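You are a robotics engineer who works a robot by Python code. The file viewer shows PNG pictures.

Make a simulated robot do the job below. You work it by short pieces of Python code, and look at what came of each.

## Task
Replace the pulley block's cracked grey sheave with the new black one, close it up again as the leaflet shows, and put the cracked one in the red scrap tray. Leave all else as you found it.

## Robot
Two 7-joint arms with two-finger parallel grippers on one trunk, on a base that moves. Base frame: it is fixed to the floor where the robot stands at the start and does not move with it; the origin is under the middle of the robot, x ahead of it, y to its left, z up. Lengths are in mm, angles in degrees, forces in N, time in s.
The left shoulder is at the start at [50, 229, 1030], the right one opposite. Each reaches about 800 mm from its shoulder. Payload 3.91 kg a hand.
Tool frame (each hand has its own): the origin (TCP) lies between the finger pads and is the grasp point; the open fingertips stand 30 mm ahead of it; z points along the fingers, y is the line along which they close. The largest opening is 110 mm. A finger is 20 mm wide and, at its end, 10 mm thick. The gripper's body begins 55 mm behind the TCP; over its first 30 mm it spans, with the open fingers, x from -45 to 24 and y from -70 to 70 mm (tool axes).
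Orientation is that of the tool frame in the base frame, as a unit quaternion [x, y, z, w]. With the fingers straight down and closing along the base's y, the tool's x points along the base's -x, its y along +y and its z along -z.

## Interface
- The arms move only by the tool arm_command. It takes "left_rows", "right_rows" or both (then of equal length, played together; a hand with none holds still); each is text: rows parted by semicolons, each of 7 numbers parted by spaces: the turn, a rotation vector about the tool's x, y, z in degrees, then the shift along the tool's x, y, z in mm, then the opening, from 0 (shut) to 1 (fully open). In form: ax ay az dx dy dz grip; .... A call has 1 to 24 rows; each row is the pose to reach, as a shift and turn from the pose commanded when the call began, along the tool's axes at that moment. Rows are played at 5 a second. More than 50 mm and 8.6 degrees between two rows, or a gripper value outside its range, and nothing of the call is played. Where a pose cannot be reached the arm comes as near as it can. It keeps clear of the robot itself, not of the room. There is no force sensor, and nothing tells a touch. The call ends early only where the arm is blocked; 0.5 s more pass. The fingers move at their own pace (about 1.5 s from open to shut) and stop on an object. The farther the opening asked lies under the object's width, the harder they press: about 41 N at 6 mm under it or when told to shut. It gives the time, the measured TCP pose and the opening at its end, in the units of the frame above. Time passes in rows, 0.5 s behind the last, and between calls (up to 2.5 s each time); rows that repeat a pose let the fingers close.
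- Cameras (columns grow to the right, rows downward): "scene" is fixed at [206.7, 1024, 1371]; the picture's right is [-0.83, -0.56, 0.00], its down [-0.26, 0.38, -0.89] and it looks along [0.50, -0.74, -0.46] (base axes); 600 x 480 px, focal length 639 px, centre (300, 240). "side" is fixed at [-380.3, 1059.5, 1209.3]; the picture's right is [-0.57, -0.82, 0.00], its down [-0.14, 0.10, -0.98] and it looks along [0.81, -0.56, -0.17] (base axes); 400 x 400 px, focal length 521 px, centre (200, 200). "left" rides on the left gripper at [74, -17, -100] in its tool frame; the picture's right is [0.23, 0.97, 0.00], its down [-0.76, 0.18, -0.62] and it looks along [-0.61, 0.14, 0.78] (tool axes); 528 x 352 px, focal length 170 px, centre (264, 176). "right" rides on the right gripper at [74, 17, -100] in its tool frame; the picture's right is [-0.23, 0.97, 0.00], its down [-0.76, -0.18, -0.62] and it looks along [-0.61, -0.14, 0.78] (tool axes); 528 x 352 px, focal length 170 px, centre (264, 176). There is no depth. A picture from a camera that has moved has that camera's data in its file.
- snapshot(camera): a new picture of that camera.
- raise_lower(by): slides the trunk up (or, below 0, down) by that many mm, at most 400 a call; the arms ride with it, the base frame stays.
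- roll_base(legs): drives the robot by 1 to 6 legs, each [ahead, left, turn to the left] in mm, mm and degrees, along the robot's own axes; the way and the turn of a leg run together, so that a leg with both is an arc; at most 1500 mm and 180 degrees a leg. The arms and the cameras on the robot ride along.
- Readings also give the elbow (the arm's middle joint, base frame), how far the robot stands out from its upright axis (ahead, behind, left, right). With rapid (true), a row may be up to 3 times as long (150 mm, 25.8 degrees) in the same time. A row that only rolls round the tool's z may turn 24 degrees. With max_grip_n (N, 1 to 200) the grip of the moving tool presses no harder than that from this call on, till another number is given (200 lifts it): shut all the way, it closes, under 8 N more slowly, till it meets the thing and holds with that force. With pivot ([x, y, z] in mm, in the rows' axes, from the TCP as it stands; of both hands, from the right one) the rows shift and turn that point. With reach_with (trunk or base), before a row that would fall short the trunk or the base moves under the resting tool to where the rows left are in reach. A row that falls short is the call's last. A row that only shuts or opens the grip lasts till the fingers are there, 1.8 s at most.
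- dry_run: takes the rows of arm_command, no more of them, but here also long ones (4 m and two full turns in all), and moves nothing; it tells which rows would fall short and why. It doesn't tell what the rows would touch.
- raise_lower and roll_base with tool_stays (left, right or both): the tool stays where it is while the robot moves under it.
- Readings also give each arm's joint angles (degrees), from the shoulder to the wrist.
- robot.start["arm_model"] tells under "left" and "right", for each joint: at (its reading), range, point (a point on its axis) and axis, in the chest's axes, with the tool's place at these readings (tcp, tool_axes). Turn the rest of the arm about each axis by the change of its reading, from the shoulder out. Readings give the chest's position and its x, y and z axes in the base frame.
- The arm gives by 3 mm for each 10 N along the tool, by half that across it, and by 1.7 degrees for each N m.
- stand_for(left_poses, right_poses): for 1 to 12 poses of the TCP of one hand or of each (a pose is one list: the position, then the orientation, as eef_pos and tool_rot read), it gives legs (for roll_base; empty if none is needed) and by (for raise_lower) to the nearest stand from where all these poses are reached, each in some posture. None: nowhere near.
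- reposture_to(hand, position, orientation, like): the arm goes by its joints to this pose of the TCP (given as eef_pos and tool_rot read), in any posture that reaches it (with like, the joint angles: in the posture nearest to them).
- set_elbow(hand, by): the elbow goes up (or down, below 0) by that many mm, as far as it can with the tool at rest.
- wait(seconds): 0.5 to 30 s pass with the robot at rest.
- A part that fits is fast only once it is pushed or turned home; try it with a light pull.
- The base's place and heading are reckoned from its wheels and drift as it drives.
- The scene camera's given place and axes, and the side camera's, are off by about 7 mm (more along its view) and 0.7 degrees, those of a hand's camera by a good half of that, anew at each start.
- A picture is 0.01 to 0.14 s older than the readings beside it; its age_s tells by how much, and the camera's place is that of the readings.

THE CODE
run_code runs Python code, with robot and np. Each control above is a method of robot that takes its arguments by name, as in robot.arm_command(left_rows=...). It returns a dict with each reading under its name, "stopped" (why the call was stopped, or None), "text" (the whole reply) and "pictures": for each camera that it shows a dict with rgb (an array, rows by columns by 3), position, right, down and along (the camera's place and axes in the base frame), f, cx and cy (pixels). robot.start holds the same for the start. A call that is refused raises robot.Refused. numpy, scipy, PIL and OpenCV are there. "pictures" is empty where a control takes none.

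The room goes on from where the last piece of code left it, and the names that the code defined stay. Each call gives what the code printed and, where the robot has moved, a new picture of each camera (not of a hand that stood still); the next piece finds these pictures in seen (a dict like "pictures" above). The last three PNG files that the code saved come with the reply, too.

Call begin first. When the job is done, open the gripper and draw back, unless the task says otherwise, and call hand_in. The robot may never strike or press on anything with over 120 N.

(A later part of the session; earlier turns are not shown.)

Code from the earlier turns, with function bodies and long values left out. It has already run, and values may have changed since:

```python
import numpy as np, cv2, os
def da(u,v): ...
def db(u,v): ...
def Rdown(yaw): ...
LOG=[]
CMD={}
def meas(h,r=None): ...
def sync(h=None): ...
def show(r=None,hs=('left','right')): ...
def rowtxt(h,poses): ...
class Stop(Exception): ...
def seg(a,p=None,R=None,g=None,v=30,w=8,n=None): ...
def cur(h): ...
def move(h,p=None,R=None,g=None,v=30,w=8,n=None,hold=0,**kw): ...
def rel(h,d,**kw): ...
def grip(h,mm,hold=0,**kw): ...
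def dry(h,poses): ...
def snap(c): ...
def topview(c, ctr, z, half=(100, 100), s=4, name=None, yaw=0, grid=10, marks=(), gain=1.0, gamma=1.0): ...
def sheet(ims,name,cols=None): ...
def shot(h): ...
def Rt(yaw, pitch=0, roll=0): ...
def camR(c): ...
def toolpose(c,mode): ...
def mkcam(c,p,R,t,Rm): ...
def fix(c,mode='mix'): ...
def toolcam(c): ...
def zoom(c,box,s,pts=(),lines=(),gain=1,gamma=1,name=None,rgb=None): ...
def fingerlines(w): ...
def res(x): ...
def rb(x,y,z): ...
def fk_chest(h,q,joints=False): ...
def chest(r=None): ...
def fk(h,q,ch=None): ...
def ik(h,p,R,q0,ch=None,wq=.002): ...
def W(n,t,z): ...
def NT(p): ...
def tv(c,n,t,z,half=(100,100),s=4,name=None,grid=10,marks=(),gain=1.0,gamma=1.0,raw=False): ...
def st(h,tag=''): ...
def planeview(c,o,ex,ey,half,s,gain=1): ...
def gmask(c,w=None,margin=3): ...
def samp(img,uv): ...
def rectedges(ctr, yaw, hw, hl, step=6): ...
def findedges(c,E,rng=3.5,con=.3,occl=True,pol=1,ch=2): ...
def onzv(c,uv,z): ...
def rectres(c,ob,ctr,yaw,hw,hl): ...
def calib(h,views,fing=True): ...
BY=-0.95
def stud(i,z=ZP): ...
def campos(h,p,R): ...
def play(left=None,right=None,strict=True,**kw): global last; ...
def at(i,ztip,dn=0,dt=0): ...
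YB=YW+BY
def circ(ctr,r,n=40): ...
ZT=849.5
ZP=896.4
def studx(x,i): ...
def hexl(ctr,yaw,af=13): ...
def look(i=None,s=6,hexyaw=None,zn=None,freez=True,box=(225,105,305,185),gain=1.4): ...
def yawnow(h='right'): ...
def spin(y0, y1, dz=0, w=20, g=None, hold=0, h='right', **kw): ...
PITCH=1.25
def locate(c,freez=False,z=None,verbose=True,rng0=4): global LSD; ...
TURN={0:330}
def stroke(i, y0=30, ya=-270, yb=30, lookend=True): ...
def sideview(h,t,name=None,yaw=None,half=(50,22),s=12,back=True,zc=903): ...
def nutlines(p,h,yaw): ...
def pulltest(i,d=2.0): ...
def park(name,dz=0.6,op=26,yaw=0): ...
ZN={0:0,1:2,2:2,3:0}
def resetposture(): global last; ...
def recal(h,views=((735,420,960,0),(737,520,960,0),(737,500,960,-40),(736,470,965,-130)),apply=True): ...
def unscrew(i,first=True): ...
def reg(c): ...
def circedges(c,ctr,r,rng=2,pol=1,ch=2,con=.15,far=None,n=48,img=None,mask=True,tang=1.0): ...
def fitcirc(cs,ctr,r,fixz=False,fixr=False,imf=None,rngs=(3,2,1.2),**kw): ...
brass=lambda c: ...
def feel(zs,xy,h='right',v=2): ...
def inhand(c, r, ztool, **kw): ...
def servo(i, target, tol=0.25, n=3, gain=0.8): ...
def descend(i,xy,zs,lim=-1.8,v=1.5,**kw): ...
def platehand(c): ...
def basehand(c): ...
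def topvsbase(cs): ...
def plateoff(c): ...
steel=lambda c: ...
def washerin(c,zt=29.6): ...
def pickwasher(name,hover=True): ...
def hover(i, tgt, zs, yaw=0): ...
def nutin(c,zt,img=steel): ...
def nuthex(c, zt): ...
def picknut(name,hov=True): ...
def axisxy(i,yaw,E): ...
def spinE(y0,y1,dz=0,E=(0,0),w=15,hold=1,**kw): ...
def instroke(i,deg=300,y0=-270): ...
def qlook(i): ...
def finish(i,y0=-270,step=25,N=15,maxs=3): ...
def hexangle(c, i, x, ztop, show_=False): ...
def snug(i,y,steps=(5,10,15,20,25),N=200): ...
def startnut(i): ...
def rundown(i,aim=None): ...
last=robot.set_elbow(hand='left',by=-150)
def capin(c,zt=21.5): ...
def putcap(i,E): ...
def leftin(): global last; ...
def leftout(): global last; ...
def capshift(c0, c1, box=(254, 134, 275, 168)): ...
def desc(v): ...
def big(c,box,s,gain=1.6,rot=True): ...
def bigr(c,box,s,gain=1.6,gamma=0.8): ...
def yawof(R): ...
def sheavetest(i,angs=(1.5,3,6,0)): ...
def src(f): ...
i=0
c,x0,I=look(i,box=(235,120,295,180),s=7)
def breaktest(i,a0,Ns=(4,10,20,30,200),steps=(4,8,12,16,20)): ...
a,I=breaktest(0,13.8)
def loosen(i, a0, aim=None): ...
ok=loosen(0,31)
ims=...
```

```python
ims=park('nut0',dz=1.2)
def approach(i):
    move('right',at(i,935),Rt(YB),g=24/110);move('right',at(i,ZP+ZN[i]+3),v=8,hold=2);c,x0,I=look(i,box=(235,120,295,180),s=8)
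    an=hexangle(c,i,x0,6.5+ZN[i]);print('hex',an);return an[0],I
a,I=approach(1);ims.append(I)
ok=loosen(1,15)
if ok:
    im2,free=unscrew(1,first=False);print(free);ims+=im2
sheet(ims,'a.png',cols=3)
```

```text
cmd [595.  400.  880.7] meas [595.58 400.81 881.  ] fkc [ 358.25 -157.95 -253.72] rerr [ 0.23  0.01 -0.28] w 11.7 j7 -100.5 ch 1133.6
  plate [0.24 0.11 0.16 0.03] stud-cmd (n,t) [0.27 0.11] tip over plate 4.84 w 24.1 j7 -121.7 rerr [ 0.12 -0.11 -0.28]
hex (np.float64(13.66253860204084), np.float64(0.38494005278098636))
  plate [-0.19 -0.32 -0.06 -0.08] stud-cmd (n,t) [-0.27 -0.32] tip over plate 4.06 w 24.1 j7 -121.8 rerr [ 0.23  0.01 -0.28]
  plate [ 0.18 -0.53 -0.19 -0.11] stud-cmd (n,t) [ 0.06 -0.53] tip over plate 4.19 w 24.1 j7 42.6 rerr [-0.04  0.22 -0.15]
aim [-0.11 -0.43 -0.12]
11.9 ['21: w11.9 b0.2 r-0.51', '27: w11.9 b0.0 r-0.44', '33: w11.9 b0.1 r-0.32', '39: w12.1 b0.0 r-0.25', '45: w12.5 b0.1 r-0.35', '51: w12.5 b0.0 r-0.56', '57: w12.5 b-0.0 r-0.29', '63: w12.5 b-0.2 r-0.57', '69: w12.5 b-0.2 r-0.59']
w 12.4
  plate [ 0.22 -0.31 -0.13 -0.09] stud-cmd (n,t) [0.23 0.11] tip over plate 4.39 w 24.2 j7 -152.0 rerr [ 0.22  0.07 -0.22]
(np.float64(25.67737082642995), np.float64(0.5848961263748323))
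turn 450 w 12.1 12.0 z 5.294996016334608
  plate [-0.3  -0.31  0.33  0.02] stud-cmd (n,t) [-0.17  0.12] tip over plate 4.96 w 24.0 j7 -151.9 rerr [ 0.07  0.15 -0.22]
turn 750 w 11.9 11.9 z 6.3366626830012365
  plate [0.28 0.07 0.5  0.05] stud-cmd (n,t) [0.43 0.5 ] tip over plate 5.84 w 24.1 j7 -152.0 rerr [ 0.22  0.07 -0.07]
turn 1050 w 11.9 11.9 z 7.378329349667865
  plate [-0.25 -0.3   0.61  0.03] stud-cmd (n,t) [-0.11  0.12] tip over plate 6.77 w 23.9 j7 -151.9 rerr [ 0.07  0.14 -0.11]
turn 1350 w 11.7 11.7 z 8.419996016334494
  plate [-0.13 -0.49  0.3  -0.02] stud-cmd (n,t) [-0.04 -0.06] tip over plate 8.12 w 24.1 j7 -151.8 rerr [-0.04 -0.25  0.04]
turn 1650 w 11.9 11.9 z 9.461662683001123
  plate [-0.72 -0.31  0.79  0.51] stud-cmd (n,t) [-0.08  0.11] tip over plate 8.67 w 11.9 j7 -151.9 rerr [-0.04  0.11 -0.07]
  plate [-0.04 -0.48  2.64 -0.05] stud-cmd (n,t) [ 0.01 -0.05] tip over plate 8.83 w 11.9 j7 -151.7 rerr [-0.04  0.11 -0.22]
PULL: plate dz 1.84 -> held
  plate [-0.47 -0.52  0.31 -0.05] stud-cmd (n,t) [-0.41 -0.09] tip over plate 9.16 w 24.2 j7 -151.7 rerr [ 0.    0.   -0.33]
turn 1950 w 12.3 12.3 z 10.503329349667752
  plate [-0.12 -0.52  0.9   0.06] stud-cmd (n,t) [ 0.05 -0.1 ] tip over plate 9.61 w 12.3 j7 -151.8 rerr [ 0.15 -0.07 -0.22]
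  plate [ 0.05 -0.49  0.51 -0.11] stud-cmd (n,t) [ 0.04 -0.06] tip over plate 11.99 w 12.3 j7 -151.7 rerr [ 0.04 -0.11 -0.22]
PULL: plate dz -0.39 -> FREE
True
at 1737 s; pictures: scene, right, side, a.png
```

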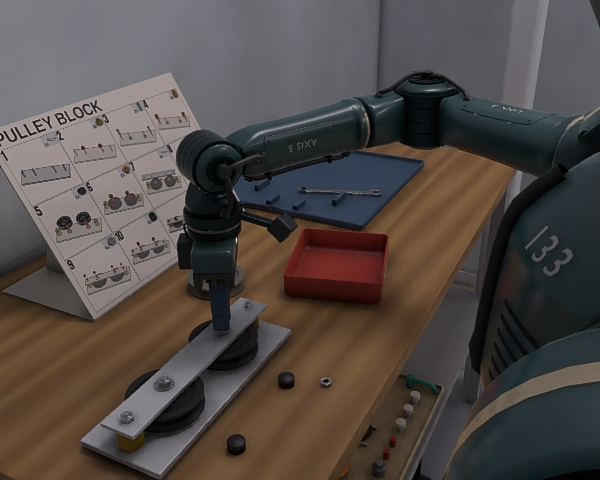

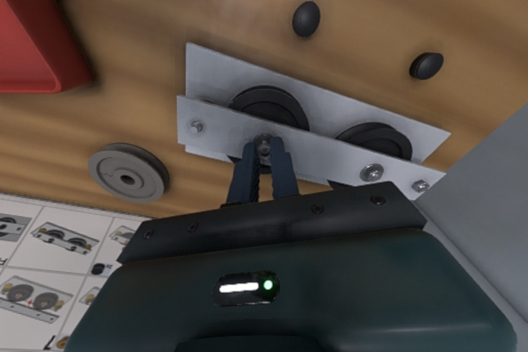

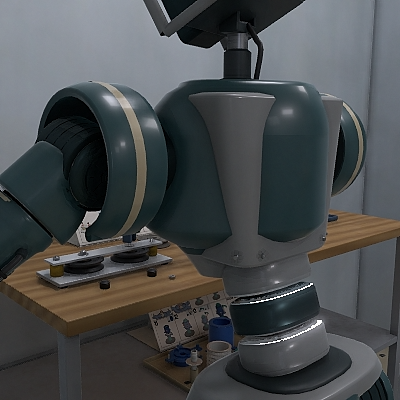

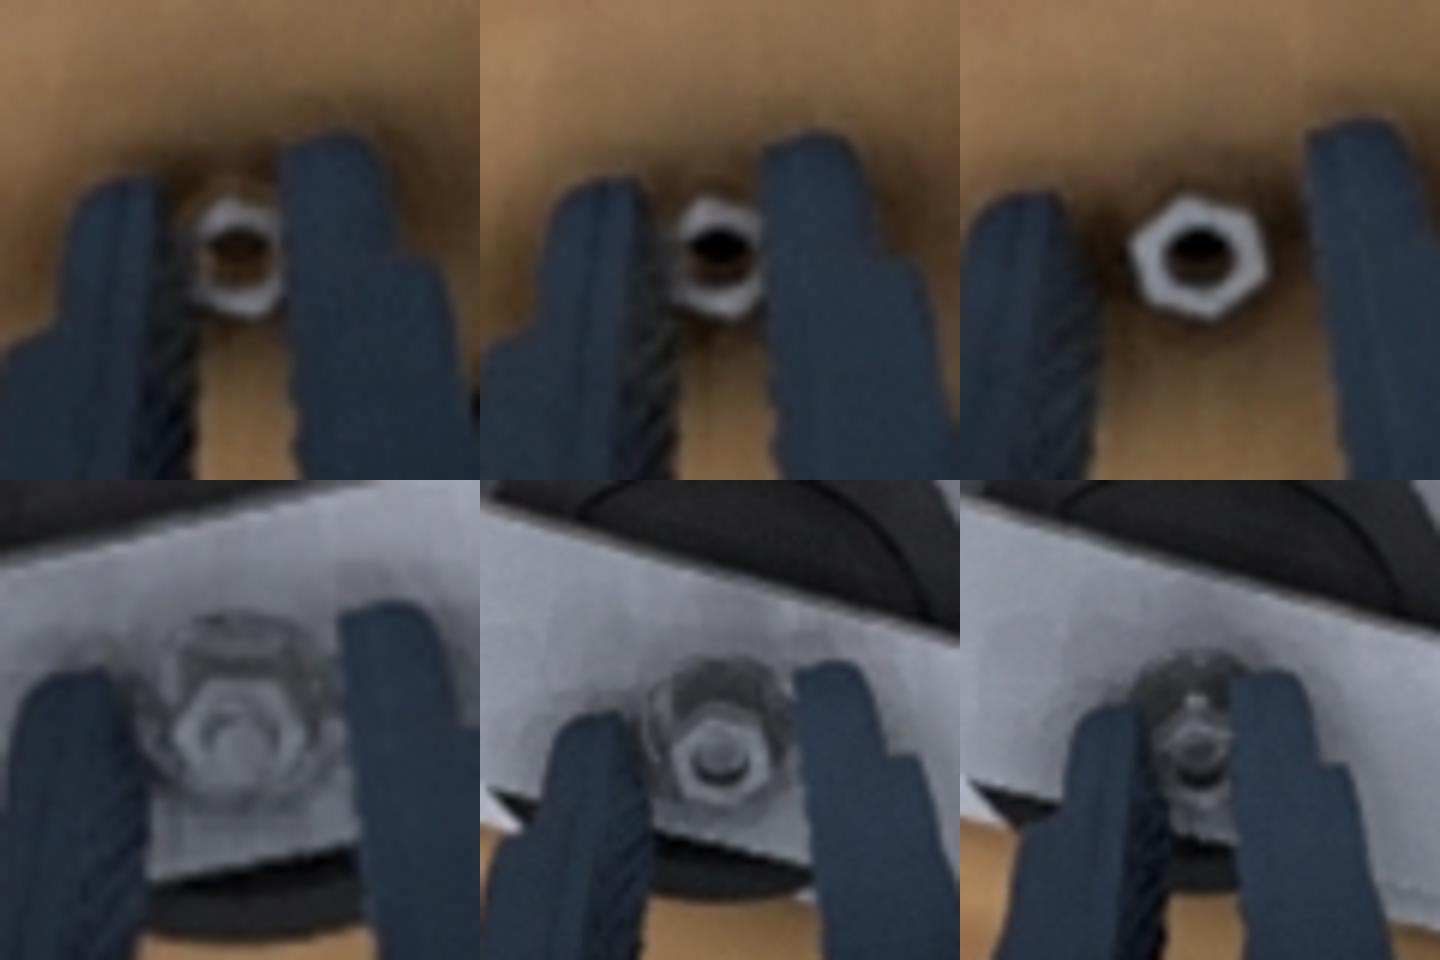

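```python
ims=park('nut1',dz=1.0)
a,I=approach(2);ims.append(I)
ok=loosen(2,19)
if ok:
    im2,free=unscrew(2,first=False);print(free);ims+=im2
sheet(ims,'a.png',cols=3)
```

```text
cmd [595.  450.  880.5] meas [595.66 450.99 880.4 ] fkc [ 359.07 -107.29 -267.45] rerr [-0.12  0.11 -0.28] w 12.3 j7 -94.5 ch 1148.1
  plate [-0.69 -0.61  0.82  0.  ] stud-cmd (n,t) [-0.69 -0.61] tip over plate 4.18 w 23.6 j7 -114.1 rerr [-0.12  0.11 -0.28]
hex (np.float64(22.14300163109195), np.float64(0.40820061904992))
  plate [-0.78 -0.25  0.82 -0.09] stud-cmd (n,t) [-0.68 -0.26] tip over plate 3.18 w 23.6 j7 -114.1 rerr [-0.12  0.11 -0.28]
  plate [ 0.01 -0.12  0.72 -0.21] stud-cmd (n,t) [ 0.23 -0.12] tip over plate 3.28 w 23.6 j7 47.1 rerr [-0.09 -0.14 -0.4 ]
aim [-0.22 -0.19  0.77]
12.0 ['25: w12.1 b-0.1 r-0.47', '31: w12.1 b-0.0 r-0.49', '37: w12.1 b-0.0 r-0.36', '43: w11.9 b-0.1 r-0.36', '49: w12.2 b-0.1 r-0.26', '55: w12.4 b-0.2 r-0.30', '61: w12.3 b-0.2 r-0.22', '67: w12.3 b-0.1 r-0.31']
w 12.2
  plate [-0.99  0.07  1.13  0.03] stud-cmd (n,t) [-0.8   0.26] tip over plate 4.01 w 23.9 j7 -144.5 rerr [0.04 0.25 0.04]
(np.float64(29.592487710366555), np.float64(0.4969830715401566))
turn 450 w 12.0 12.0 z 6.172574618877661
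  plate [-0.23 -0.05  1.01 -0.05] stud-cmd (n,t) [0.04 0.14] tip over plate 5.16 w 24.2 j7 -143.8 rerr [ 0.07 -0.22 -0.33]
turn 750 w 12.2 12.2 z 7.21424128554429
  plate [-0.26  0.09 -0.1  -0.04] stud-cmd (n,t) [0.   0.28] tip over plate 7.32 w 23.7 j7 -143.9 rerr [ 0.15 -0.07 -0.43]
turn 1050 w 12.1 12.1 z 8.255907952210919
  plate [-0.29 -0.22  1.13 -0.01] stud-cmd (n,t) [-0.06 -0.03] tip over plate 7.13 w 23.9 j7 -144.2 rerr [-0.15  0.07 -0.07]
turn 1350 w 12.1 12.1 z 9.297574618877547
  plate [-0.41 -0.39  1.12  0.  ] stud-cmd (n,t) [-0.19 -0.2 ] tip over plate 8.17 w 23.9 j7 -144.0 rerr [ 0.07 -0.22 -0.07]
turn 1650 w 11.7 11.7 z 10.339241285544176
  plate [-0.38 -0.2   0.92  0.26] stud-cmd (n,t) [-0.42 -0.01] tip over plate 9.42 w 11.7 j7 -144.1 rerr [-0.15  0.07 -0.22]
  plate [-0.77 -0.2   2.88 -0.12] stud-cmd (n,t) [-0.42 -0.01] tip over plate 9.46 w 11.7 j7 -144.1 rerr [-0.11 -0.04 -0.22]
PULL: plate dz 1.96 -> held
  plate [-0.87 -0.23  0.77 -0.11] stud-cmd (n,t) [-0.53 -0.05] tip over plate 9.57 w 24.2 j7 -144.1 rerr [-0.11 -0.04 -0.22]
turn 1950 w 11.8 11.8 z 11.380907952210805
  plate [ 0.02 -0.2   0.65  0.36] stud-cmd (n,t) [-0.13 -0.  ] tip over plate 10.73 w 11.8 j7 -144.3 rerr [ 0.25 -0.04  0.04]
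  plate [-0.41 -0.05  1.22 -0.02] stud-cmd (n,t) [-0.17  0.14] tip over plate 12.16 w 11.8 j7 -144.1 rerr [ 0.25 -0.04  0.04]
PULL: plate dz 0.57 -> FREE
True
at 1828 s; pictures: scene, right, side, a.png
```

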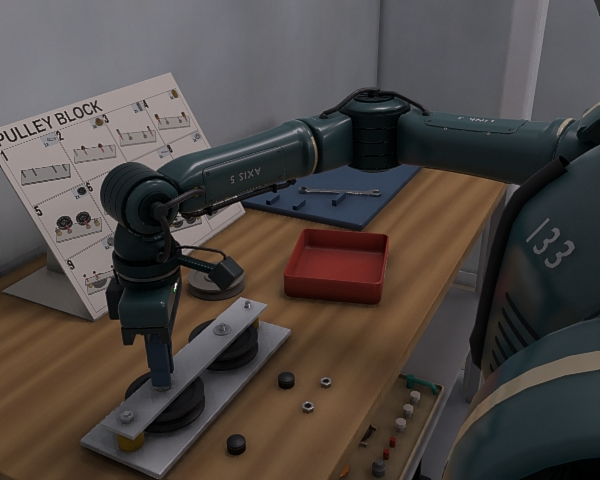

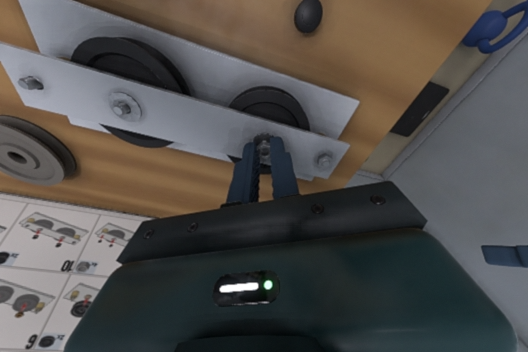

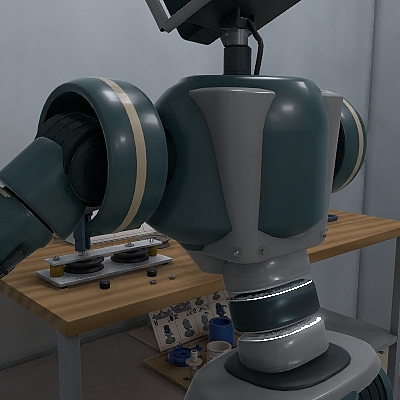

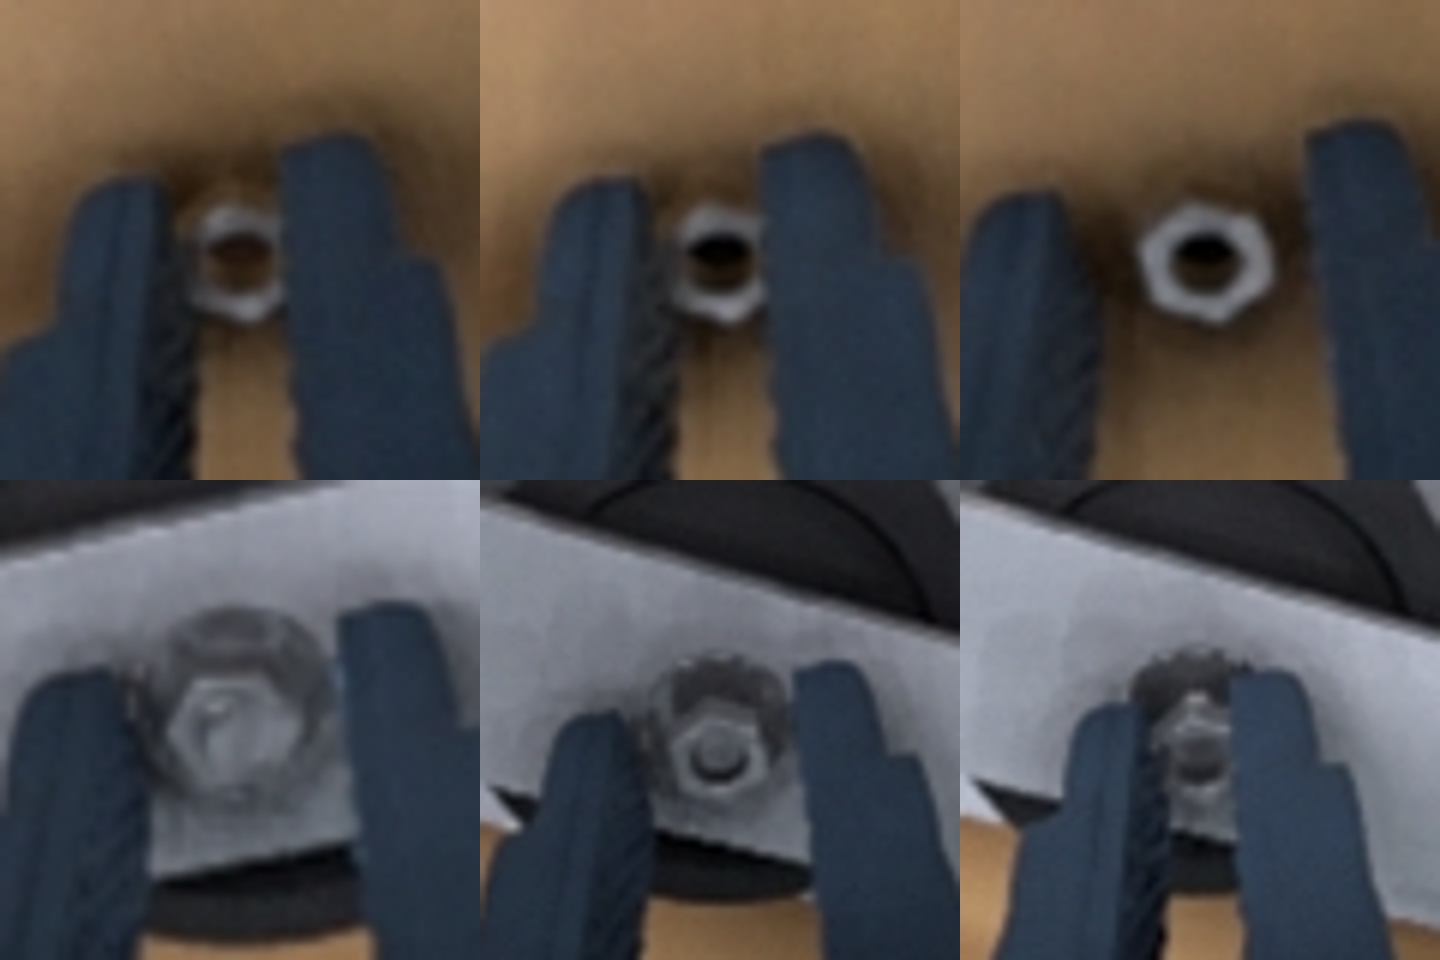

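```python
ims=park('nut2',dz=1.8)
move('right',at(2,935),Rt(YB))
resetposture();recal('right')
a,I=approach(3);ims.append(I)
ok=loosen(3,22.5)
if ok:
    im2,free=unscrew(3,first=False);print(free);ims+=im2
sheet(ims,'a.png',cols=3)
```

```text
cmd [595.  500.  881.3] meas [594.36 500.65 880.7 ] fkc [ 359.24  -57.72 -275.12] rerr [-0.11 -0.12 -0.28] w 11.8 j7 -89.5 ch 1156.1
None [155.9, 583.8, 1136.2]
left p [629.9 976.7 959.9] err [-0.23 -0.51 -0.1 ] rerr [-0.27  0.12 -0.21] w 109.9 q [15.1, 49.3, -11.9, 121.0, -154.2, 63.3, -146.0]
right p [656.5 631.3 964.3] err [-0.01  1.31 -0.7 ] rerr [-0.1  -0.24 -0.28] w 25.6 q [93.4, 14.6, -91.3, 79.1, -86.9, 90.3, -113.9]
plate d(n,t,z,yaw) [-0.01 -0.77  0.13 -0.08] sd [0.05 0.05 0.06 0.04] 48 91
plate d(n,t,z,yaw) [-0.06 -1.66  1.34 -0.21] sd [0.06 0.06 0.07 0.03] 45 94
plate d(n,t,z,yaw) [-0.25 -0.26  0.76 -0.19] sd [0.05 0.07 0.09 0.03] 22 75
plate d(n,t,z,yaw) [ 0.01 -0.04  0.75 -0.1 ] sd [0.06 0.07 0.09 0.05] 26 70
mean [-0.08 -0.68  0.74 -0.15]
  plate [-0.34  0.35  0.62 -0.13] stud-cmd (n,t) [-0.06  0.34] tip over plate 2.38 w 23.8 j7 -113.3 rerr [-0.11 -0.01  0.06]
hex (np.float64(20.40130110642211), np.float64(0.557573377411096))
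  plate [-0.25  0.33 -0.47 -0.12] stud-cmd (n,t) [0.01 0.33] tip over plate 2.47 w 23.8 j7 -113.3 rerr [-0.11 -0.01  0.06]
  plate [0.49 0.32 0.78 0.  ] stud-cmd (n,t) [0.48 0.32] tip over plate 1.22 w 23.8 j7 44.4 rerr [-0.36  0.02 -0.12]
aim [0.25 0.32 0.16]
12.3 ['28: w12.3 b-0.0 r-0.75', '34: w12.4 b-0.0 r-0.33', '40: w12.4 b-0.0 r-0.42', '46: w12.4 b-0.0 r-0.47', '52: w12.4 b0.2 r-0.57', '58: w12.4 b0.0 r-0.62', '64: w12.3 b-0.1 r-0.35', '70: w12.3 b-0.0 r-0.46']
w 11.9
  plate [-0.98  0.34  2.03 -0.19] stud-cmd (n,t) [-0.81  0.01] tip over plate 0.48 w 23.9 j7 -143.3 rerr [ 0.15 -0.07 -0.07]
(np.float64(-29.036386110619915), np.float64(0.3405155852377498))
turn 450 w 12.1 12.1 z 3.548137255682377
  plate [-0.34  0.17  0.86 -0.14] stud-cmd (n,t) [-0.28 -0.16] tip over plate 2.69 w 23.9 j7 -143.3 rerr [ 0.15 -0.07  0.04]
turn 750 w 12.0 12.0 z 4.589803922349006
  plate [-0.23 -0.12  2.64 -0.2 ] stud-cmd (n,t) [-0.06 -0.45] tip over plate 1.95 w 24.0 j7 -143.2 rerr [ 0.04 -0.11 -0.07]
turn 1050 w 12.0 12.0 z 5.631470589015635
  plate [-0.3  -0.24  1.61 -0.1 ] stud-cmd (n,t) [-0.32 -0.56] tip over plate 4.02 w 23.8 j7 -143.2 rerr [-0.04  0.11 -0.33]
turn 1350 w 12.0 12.0 z 6.6731372556822635
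  plate [-1.3  -0.56  2.5  -0.15] stud-cmd (n,t) [-1.23 -0.89] tip over plate 4.17 w 23.9 j7 -143.4 rerr [-0.15  0.07 -0.33]
turn 1650 w 12.3 12.3 z 7.714803922348892
  plate [ 0.9  -0.09  2.12  0.34] stud-cmd (n,t) [-0.09 -0.4 ] tip over plate 5.60 w 12.3 j7 -143.1 rerr [ 0.15 -0.07 -0.07]
  plate [-0.46 -0.08  4.33 -0.18] stud-cmd (n,t) [-0.32 -0.41] tip over plate 5.38 w 12.3 j7 -143.1 rerr [ 0.11  0.04 -0.33]
PULL: plate dz 2.21 -> held
  plate [-0.37  0.3   0.85 -0.15] stud-cmd (n,t) [-0.29 -0.03] tip over plate 6.86 w 24.0 j7 -143.0 rerr [ 0.15 -0.07 -0.33]
turn 1950 w 12.0 12.0 z 8.756470589015521
  plate [-0.66 -0.2   2.48 -0.04] stud-cmd (n,t) [-0.83 -0.52] tip over plate 6.28 w 12.0 j7 -143.3 rerr [-0.07 -0.15  0.04]
  plate [-1.06 -0.19  2.18 -0.22] stud-cmd (n,t) [-0.83 -0.52] tip over plate 8.58 w 12.0 j7 -143.1 rerr [ 0.04 -0.11 -0.22]
PULL: plate dz -0.31 -> FREE
True
at 1920 s; pictures: scene, right, side, a.png
```

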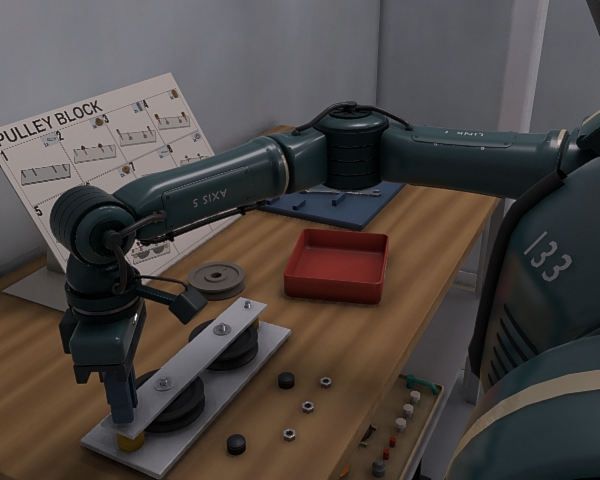

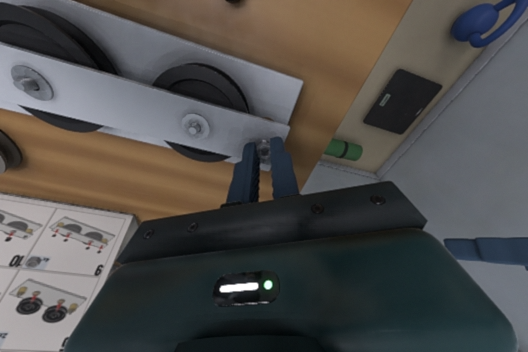

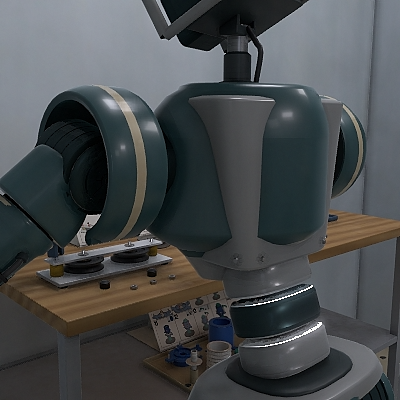

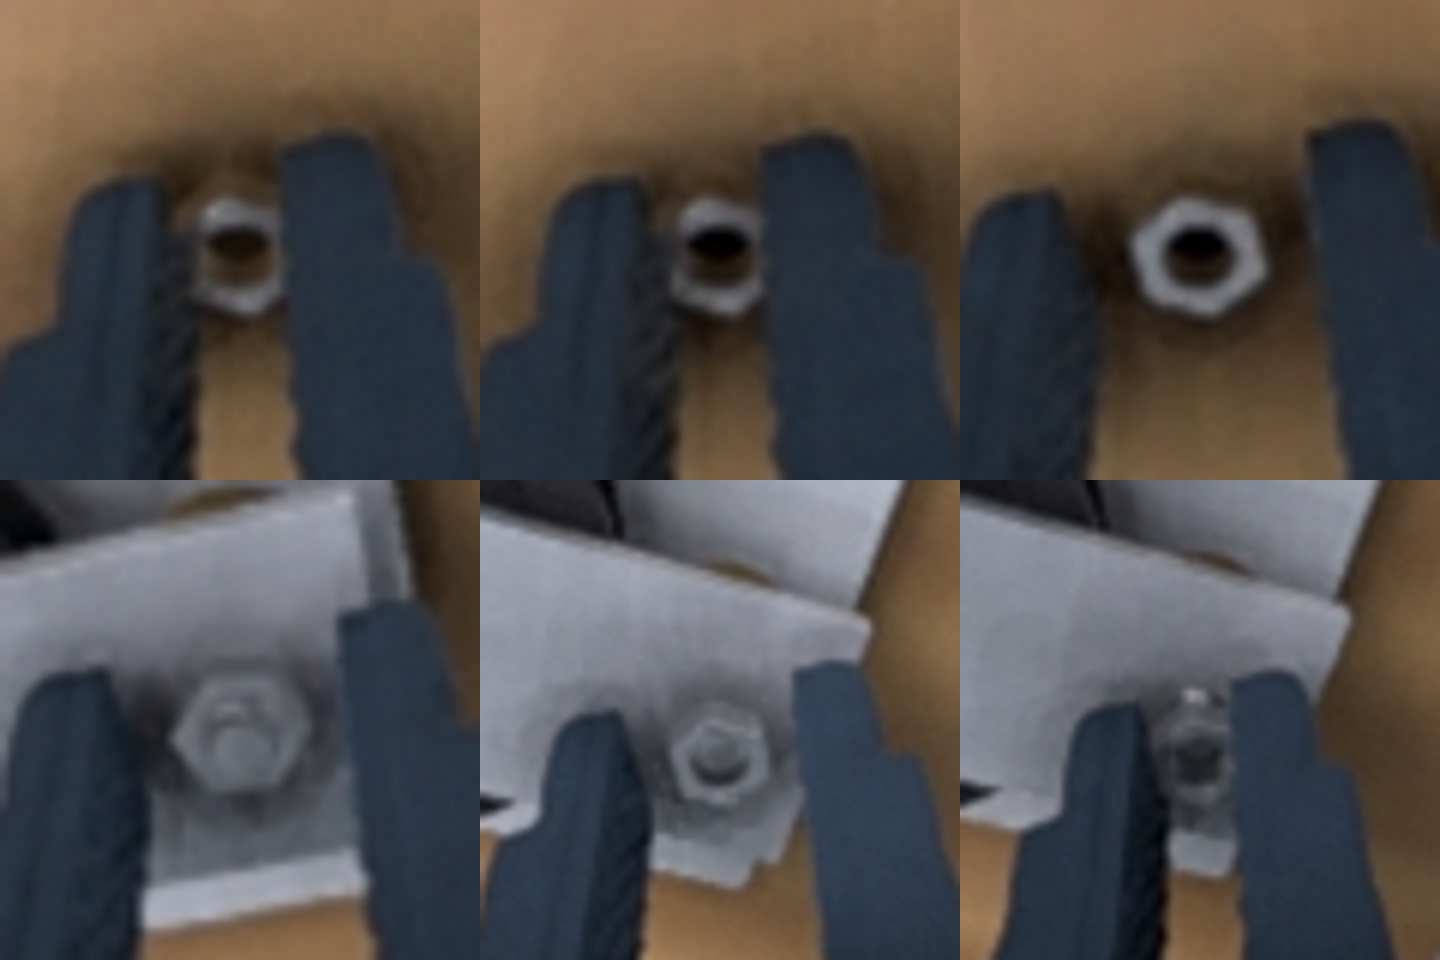

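```python
ims=park('nut3',dz=1.0);sheet(ims,'a.png')
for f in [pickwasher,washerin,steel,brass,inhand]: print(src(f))
for k in list(range(291,350))+list(range(440,504)):
    e=LOG[k]
    if e[0]=='right':
        pc=NT(e[1][0]);pm=NT(e[2][0]);print(k,'%.1f %.1f %.1f dz %.1f y%.1f'%(*pc,pm[2]-pc[2],yawof(e[1][1])),end=' | ')
```

```text
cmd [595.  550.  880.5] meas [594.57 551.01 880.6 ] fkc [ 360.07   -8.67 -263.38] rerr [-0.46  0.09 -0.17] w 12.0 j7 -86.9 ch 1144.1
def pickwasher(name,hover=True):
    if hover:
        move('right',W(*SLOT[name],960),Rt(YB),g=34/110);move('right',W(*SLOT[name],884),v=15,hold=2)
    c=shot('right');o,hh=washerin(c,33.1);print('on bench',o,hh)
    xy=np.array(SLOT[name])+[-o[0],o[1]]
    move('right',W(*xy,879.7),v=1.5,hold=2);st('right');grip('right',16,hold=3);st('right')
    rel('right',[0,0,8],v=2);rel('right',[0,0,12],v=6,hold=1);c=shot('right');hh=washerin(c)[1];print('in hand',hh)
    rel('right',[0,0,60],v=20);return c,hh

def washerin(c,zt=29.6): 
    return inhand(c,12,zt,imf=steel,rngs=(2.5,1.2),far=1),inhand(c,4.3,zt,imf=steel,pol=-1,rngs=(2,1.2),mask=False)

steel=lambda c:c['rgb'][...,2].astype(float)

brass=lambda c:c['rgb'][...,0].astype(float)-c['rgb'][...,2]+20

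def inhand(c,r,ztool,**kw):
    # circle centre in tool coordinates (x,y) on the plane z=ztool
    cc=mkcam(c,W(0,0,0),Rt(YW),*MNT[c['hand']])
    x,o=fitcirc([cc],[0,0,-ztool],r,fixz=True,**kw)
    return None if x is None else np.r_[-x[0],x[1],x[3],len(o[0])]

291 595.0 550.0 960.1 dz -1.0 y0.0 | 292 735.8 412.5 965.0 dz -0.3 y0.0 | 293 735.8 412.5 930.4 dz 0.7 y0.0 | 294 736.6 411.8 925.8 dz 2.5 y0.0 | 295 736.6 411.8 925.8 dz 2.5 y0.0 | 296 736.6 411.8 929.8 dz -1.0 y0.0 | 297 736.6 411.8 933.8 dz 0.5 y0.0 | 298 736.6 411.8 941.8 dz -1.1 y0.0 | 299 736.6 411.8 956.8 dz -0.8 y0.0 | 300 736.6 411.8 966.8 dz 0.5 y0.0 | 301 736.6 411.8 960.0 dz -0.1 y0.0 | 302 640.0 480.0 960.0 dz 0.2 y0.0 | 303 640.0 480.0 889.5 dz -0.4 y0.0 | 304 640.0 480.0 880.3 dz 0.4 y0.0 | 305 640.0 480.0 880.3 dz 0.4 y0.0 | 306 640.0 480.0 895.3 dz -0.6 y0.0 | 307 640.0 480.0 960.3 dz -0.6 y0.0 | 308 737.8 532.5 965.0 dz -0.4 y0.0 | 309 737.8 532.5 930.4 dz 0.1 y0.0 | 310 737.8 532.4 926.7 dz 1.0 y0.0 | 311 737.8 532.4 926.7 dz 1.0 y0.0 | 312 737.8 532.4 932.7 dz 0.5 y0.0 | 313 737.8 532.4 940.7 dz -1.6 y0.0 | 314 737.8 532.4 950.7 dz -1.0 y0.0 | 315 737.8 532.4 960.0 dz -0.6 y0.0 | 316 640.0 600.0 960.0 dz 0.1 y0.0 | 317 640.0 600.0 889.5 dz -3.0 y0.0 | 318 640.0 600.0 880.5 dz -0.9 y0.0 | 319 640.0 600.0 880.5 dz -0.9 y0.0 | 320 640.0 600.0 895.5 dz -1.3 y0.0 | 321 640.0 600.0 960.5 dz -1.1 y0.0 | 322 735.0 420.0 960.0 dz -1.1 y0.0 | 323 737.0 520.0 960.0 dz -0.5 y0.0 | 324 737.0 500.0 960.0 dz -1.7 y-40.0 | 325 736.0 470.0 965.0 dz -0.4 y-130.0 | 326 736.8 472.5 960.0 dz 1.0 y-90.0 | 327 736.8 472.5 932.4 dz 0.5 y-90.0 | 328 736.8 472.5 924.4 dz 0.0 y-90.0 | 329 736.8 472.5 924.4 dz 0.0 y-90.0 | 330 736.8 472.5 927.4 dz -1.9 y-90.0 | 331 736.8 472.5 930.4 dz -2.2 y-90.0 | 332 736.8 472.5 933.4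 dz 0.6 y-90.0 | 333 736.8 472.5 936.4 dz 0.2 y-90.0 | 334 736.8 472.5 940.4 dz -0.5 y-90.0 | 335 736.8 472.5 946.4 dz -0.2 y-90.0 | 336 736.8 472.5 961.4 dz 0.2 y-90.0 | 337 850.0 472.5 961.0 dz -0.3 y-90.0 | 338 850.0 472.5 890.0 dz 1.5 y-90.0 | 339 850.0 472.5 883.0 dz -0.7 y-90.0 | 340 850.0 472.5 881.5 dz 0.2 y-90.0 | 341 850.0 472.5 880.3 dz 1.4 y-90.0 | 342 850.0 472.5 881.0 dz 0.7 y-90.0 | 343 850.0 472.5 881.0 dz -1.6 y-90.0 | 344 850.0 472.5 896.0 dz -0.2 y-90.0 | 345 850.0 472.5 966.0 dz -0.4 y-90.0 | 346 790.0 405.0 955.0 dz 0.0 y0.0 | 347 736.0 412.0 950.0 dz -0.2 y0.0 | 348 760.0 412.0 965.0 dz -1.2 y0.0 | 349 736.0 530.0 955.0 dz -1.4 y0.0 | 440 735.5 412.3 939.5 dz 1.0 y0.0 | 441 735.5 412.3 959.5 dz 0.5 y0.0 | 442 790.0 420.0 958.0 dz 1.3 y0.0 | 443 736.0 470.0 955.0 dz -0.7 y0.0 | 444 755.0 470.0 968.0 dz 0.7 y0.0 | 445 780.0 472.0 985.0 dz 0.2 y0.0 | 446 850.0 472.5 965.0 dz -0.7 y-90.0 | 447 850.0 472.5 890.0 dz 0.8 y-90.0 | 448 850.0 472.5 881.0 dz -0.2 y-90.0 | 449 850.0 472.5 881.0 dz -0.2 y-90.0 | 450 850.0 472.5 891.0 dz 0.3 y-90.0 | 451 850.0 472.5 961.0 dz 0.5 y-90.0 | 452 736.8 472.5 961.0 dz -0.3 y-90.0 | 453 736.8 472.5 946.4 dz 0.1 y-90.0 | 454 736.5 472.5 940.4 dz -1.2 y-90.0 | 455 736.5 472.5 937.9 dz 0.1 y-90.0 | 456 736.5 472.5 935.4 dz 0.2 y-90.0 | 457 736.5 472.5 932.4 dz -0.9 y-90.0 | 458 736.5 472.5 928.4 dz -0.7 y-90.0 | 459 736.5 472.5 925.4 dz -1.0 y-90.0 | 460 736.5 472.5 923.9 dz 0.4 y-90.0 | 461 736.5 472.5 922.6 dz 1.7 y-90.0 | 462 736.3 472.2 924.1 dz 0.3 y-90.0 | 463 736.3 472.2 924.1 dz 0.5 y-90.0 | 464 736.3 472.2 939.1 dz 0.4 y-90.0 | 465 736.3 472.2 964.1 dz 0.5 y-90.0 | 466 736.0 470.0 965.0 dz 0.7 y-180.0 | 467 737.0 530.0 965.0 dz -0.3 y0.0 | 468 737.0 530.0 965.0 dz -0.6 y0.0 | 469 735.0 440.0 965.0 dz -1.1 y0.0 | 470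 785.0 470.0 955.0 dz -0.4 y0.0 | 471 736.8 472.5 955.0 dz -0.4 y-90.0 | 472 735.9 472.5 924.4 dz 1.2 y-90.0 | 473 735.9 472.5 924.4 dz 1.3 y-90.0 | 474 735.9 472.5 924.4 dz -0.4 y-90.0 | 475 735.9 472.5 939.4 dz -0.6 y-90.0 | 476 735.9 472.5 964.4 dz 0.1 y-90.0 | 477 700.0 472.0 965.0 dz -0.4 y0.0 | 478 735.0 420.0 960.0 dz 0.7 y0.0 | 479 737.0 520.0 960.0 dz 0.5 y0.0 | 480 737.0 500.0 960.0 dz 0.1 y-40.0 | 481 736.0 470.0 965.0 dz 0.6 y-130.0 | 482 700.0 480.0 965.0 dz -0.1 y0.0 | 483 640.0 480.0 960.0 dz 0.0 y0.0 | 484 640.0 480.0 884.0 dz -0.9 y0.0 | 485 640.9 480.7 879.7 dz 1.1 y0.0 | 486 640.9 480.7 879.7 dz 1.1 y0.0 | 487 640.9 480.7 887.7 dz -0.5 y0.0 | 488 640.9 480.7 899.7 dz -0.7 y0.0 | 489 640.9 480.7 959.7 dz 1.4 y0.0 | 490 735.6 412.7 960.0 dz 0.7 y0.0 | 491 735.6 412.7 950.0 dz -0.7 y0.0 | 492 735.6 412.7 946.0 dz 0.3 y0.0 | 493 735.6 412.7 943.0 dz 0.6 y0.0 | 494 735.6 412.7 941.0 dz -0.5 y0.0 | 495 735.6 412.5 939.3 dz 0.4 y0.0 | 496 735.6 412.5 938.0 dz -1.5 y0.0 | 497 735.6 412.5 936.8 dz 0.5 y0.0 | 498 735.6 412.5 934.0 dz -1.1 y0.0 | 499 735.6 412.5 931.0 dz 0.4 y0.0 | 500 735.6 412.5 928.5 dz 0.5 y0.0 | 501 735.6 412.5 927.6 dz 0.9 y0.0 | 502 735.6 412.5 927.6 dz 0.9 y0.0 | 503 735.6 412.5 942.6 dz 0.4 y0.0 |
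at 1929 s; pictures: scene, right, side, a.png
```

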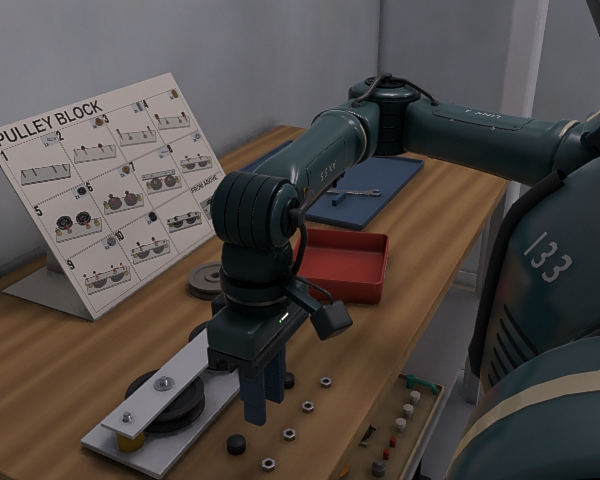

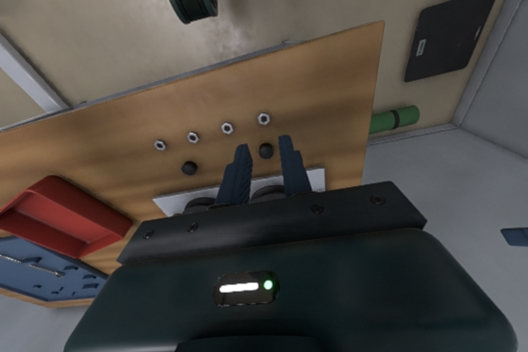

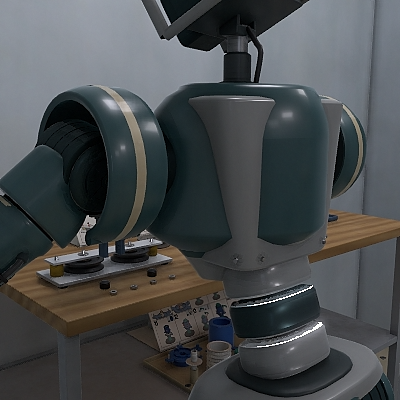

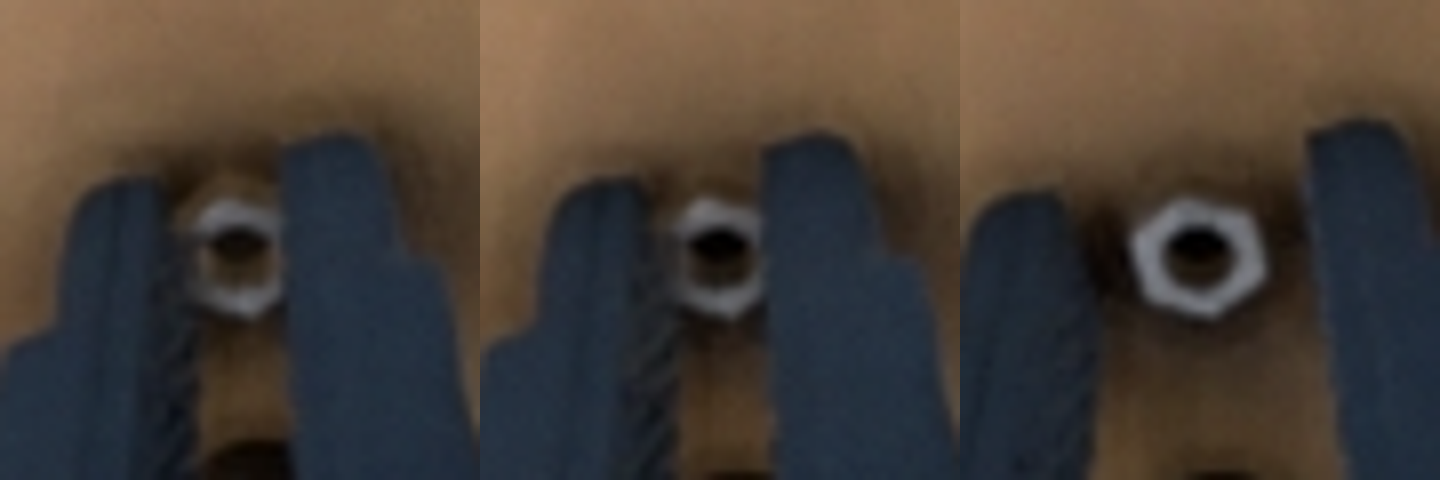

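```python
def takewasher(i,name):
    move('right',at(i,935),Rt(YB),g=34/110);move('right',at(i,ZP+4),v=8,hold=2);c,x,I=look(i,box=(235,120,295,180),s=6);ims=[I]
    p=(studx(x,i)+stud(i))/2
    move('right',W(p[0],p[1],926.7),v=1.5,hold=2);look(i)
    grip('right',16,hold=3);c,x,I=look(i,box=(235,120,295,180),s=6);ims.append(I)
    if not 19<last['right_grip_width']<24.5: print('bad grip');return False,ims
    rel('right',[0,0,6],v=1.2,hold=1);look(i);rel('right',[0,0,8],v=2,hold=1);c,x,I=look(i,box=(235,120,295,180),s=6);ims.append(I)
    print(washerin(shot('right')))
    if not 19<last['right_grip_width']<24.5: print('lost');return False,ims
    return True,ims
move('right',at(2,935),Rt(YB));resetposture();recal('right')
ok,ims=takewasher(1,'w1');print(ok)
sheet(ims,'a.png')
```

```text
None [155.6, 583.7, 1135.6]
left p [630.5 975.9 960.4] err [ 0.37 -1.31  0.4 ] rerr [-0.13  0.07  0.01] w 109.9 q [14.7, 48.8, -11.5, 120.9, -154.4, 63.1, -146.4]
right p [656.2 631.1 963.4] err [-0.31  1.11 -1.6 ] rerr [-0.21 -0.24 -0.17] w 25.9 q [92.4, 14.7, -90.3, 79.0, -88.0, 90.9, -114.2]
plate d(n,t,z,yaw) [ 0.44  0.3   1.65 -0.12] sd [0.05 0.05 0.07 0.03] 48 91
plate d(n,t,z,yaw) [-0.11  0.72  1.49 -0.07] sd [0.05 0.06 0.07 0.03] 44 94
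plate d(n,t,z,yaw) [-0.49 -0.34  1.8  -0.14] sd [0.06 0.08 0.1  0.04] 23 74
plate d(n,t,z,yaw) [-0.43  0.06  1.89 -0.03] sd [0.05 0.07 0.08 0.04] 25 70
mean [-0.15  0.19  1.71 -0.09]
  plate [-0.07 -0.44 -0.94 -0.04] stud-cmd (n,t) [-0.11 -0.44] tip over plate 4.94 w 33.9 j7 -122.0 rerr [ 0.11  0.12 -0.05]
  plate [-0.26 -0.62 -1.41 -0.09] stud-cmd (n,t) [-0.3  -0.39] tip over plate 1.71 w 33.9 j7 -122.0 rerr [ 0.    0.   -0.05]
  plate [ 0.14 -0.73 -1.37 -0.07] stud-cmd (n,t) [ 0.12 -0.5 ] tip over plate 1.67 w 21.3 j7 -121.9 rerr [ 0.    0.   -0.05]
  plate [ 0.42 -0.06  0.17 -0.15] stud-cmd (n,t) [0.31 0.16] tip over plate 6.13 w 21.3 j7 -121.9 rerr [ 0.    0.   -0.05]
  plate [ 0.3  -0.26  0.3  -0.04] stud-cmd (n,t) [ 0.31 -0.04] tip over plate 14.00 w 21.3 j7 -121.9 rerr [ 0.    0.   -0.05]
(array([-5.66,  0.79,  8.54, 10.  ]), array([-0.24,  0.18,  4.18, 48.  ]))
True
at 1949 s; pictures: scene, right, side, a.png
```

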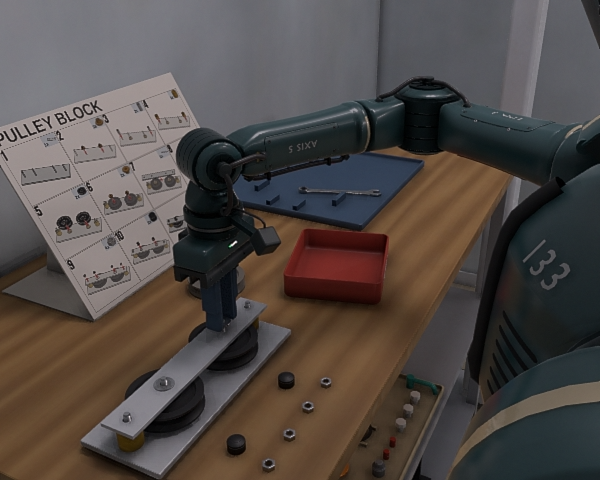

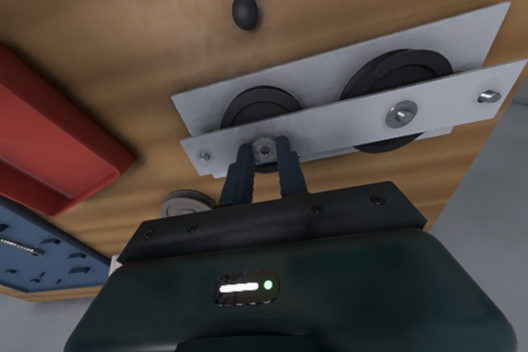

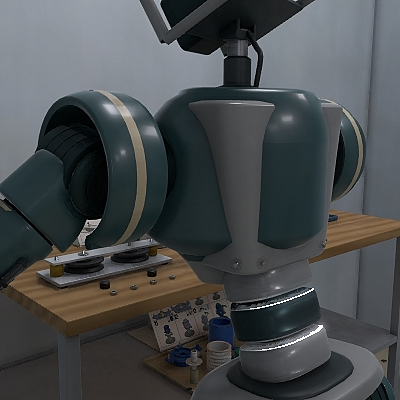

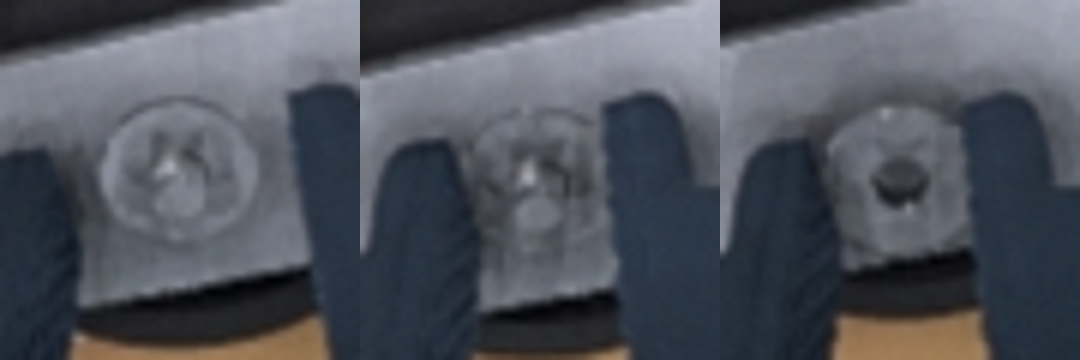

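```python
ims=park('w1',dz=0.8,op=34)
ok,im2=takewasher(2,'w2');print(ok)
if ok: ims+=park('w2',dz=0.8,op=34)
sheet(ims,'a.png',cols=3)
```

```text
cmd [640.  480.  880.3] meas [639.86 480.93 880.7 ] fkc [ 403.82  -77.94 -254.18] rerr [ 0.    0.   -0.05] w 21.3 j7 -99.7 ch 1134.2
  plate [-0.04  0.   -0.13  0.04] stud-cmd (n,t) [-0.08  0.  ] tip over plate 4.13 w 34.1 j7 -114.2 rerr [ 0.01 -0.11 -0.05]
  plate [-0.77 -0.72 -1.09 -0.06] stud-cmd (n,t) [-0.67 -0.72] tip over plate 1.39 w 34.1 j7 -114.3 rerr [ 0.01 -0.11 -0.05]
  plate [-0.69 -0.75 -1.11 -0.05] stud-cmd (n,t) [-0.59 -0.75] tip over plate 1.41 w 21.2 j7 -114.3 rerr [ 0.01 -0.11 -0.05]
  plate [-0.68 -0.39  0.46 -0.16] stud-cmd (n,t) [-0.47 -0.4 ] tip over plate 5.84 w 21.2 j7 -114.2 rerr [ 0.01 -0.11 -0.05]
  plate [-0.89 -0.26  0.3  -0.17] stud-cmd (n,t) [-0.68 -0.27] tip over plate 14.00 w 21.2 j7 -114.2 rerr [ 0.01 -0.11 -0.05]
(array([ 3.55, -2.3 , 16.81,  5.  ]), array([ 1.02,  0.02,  4.06, 48.  ]))
True
 cmd [640.  600.  880.3] meas [641.47 600.87 880.9 ] fkc [ 405.41   41.47 -254.59] rerr [ 0.01 -0.11 -0.05] w 21.2 j7 -93.7 ch 1134.7
at 1972 s; pictures: scene, right, side, a.png
```

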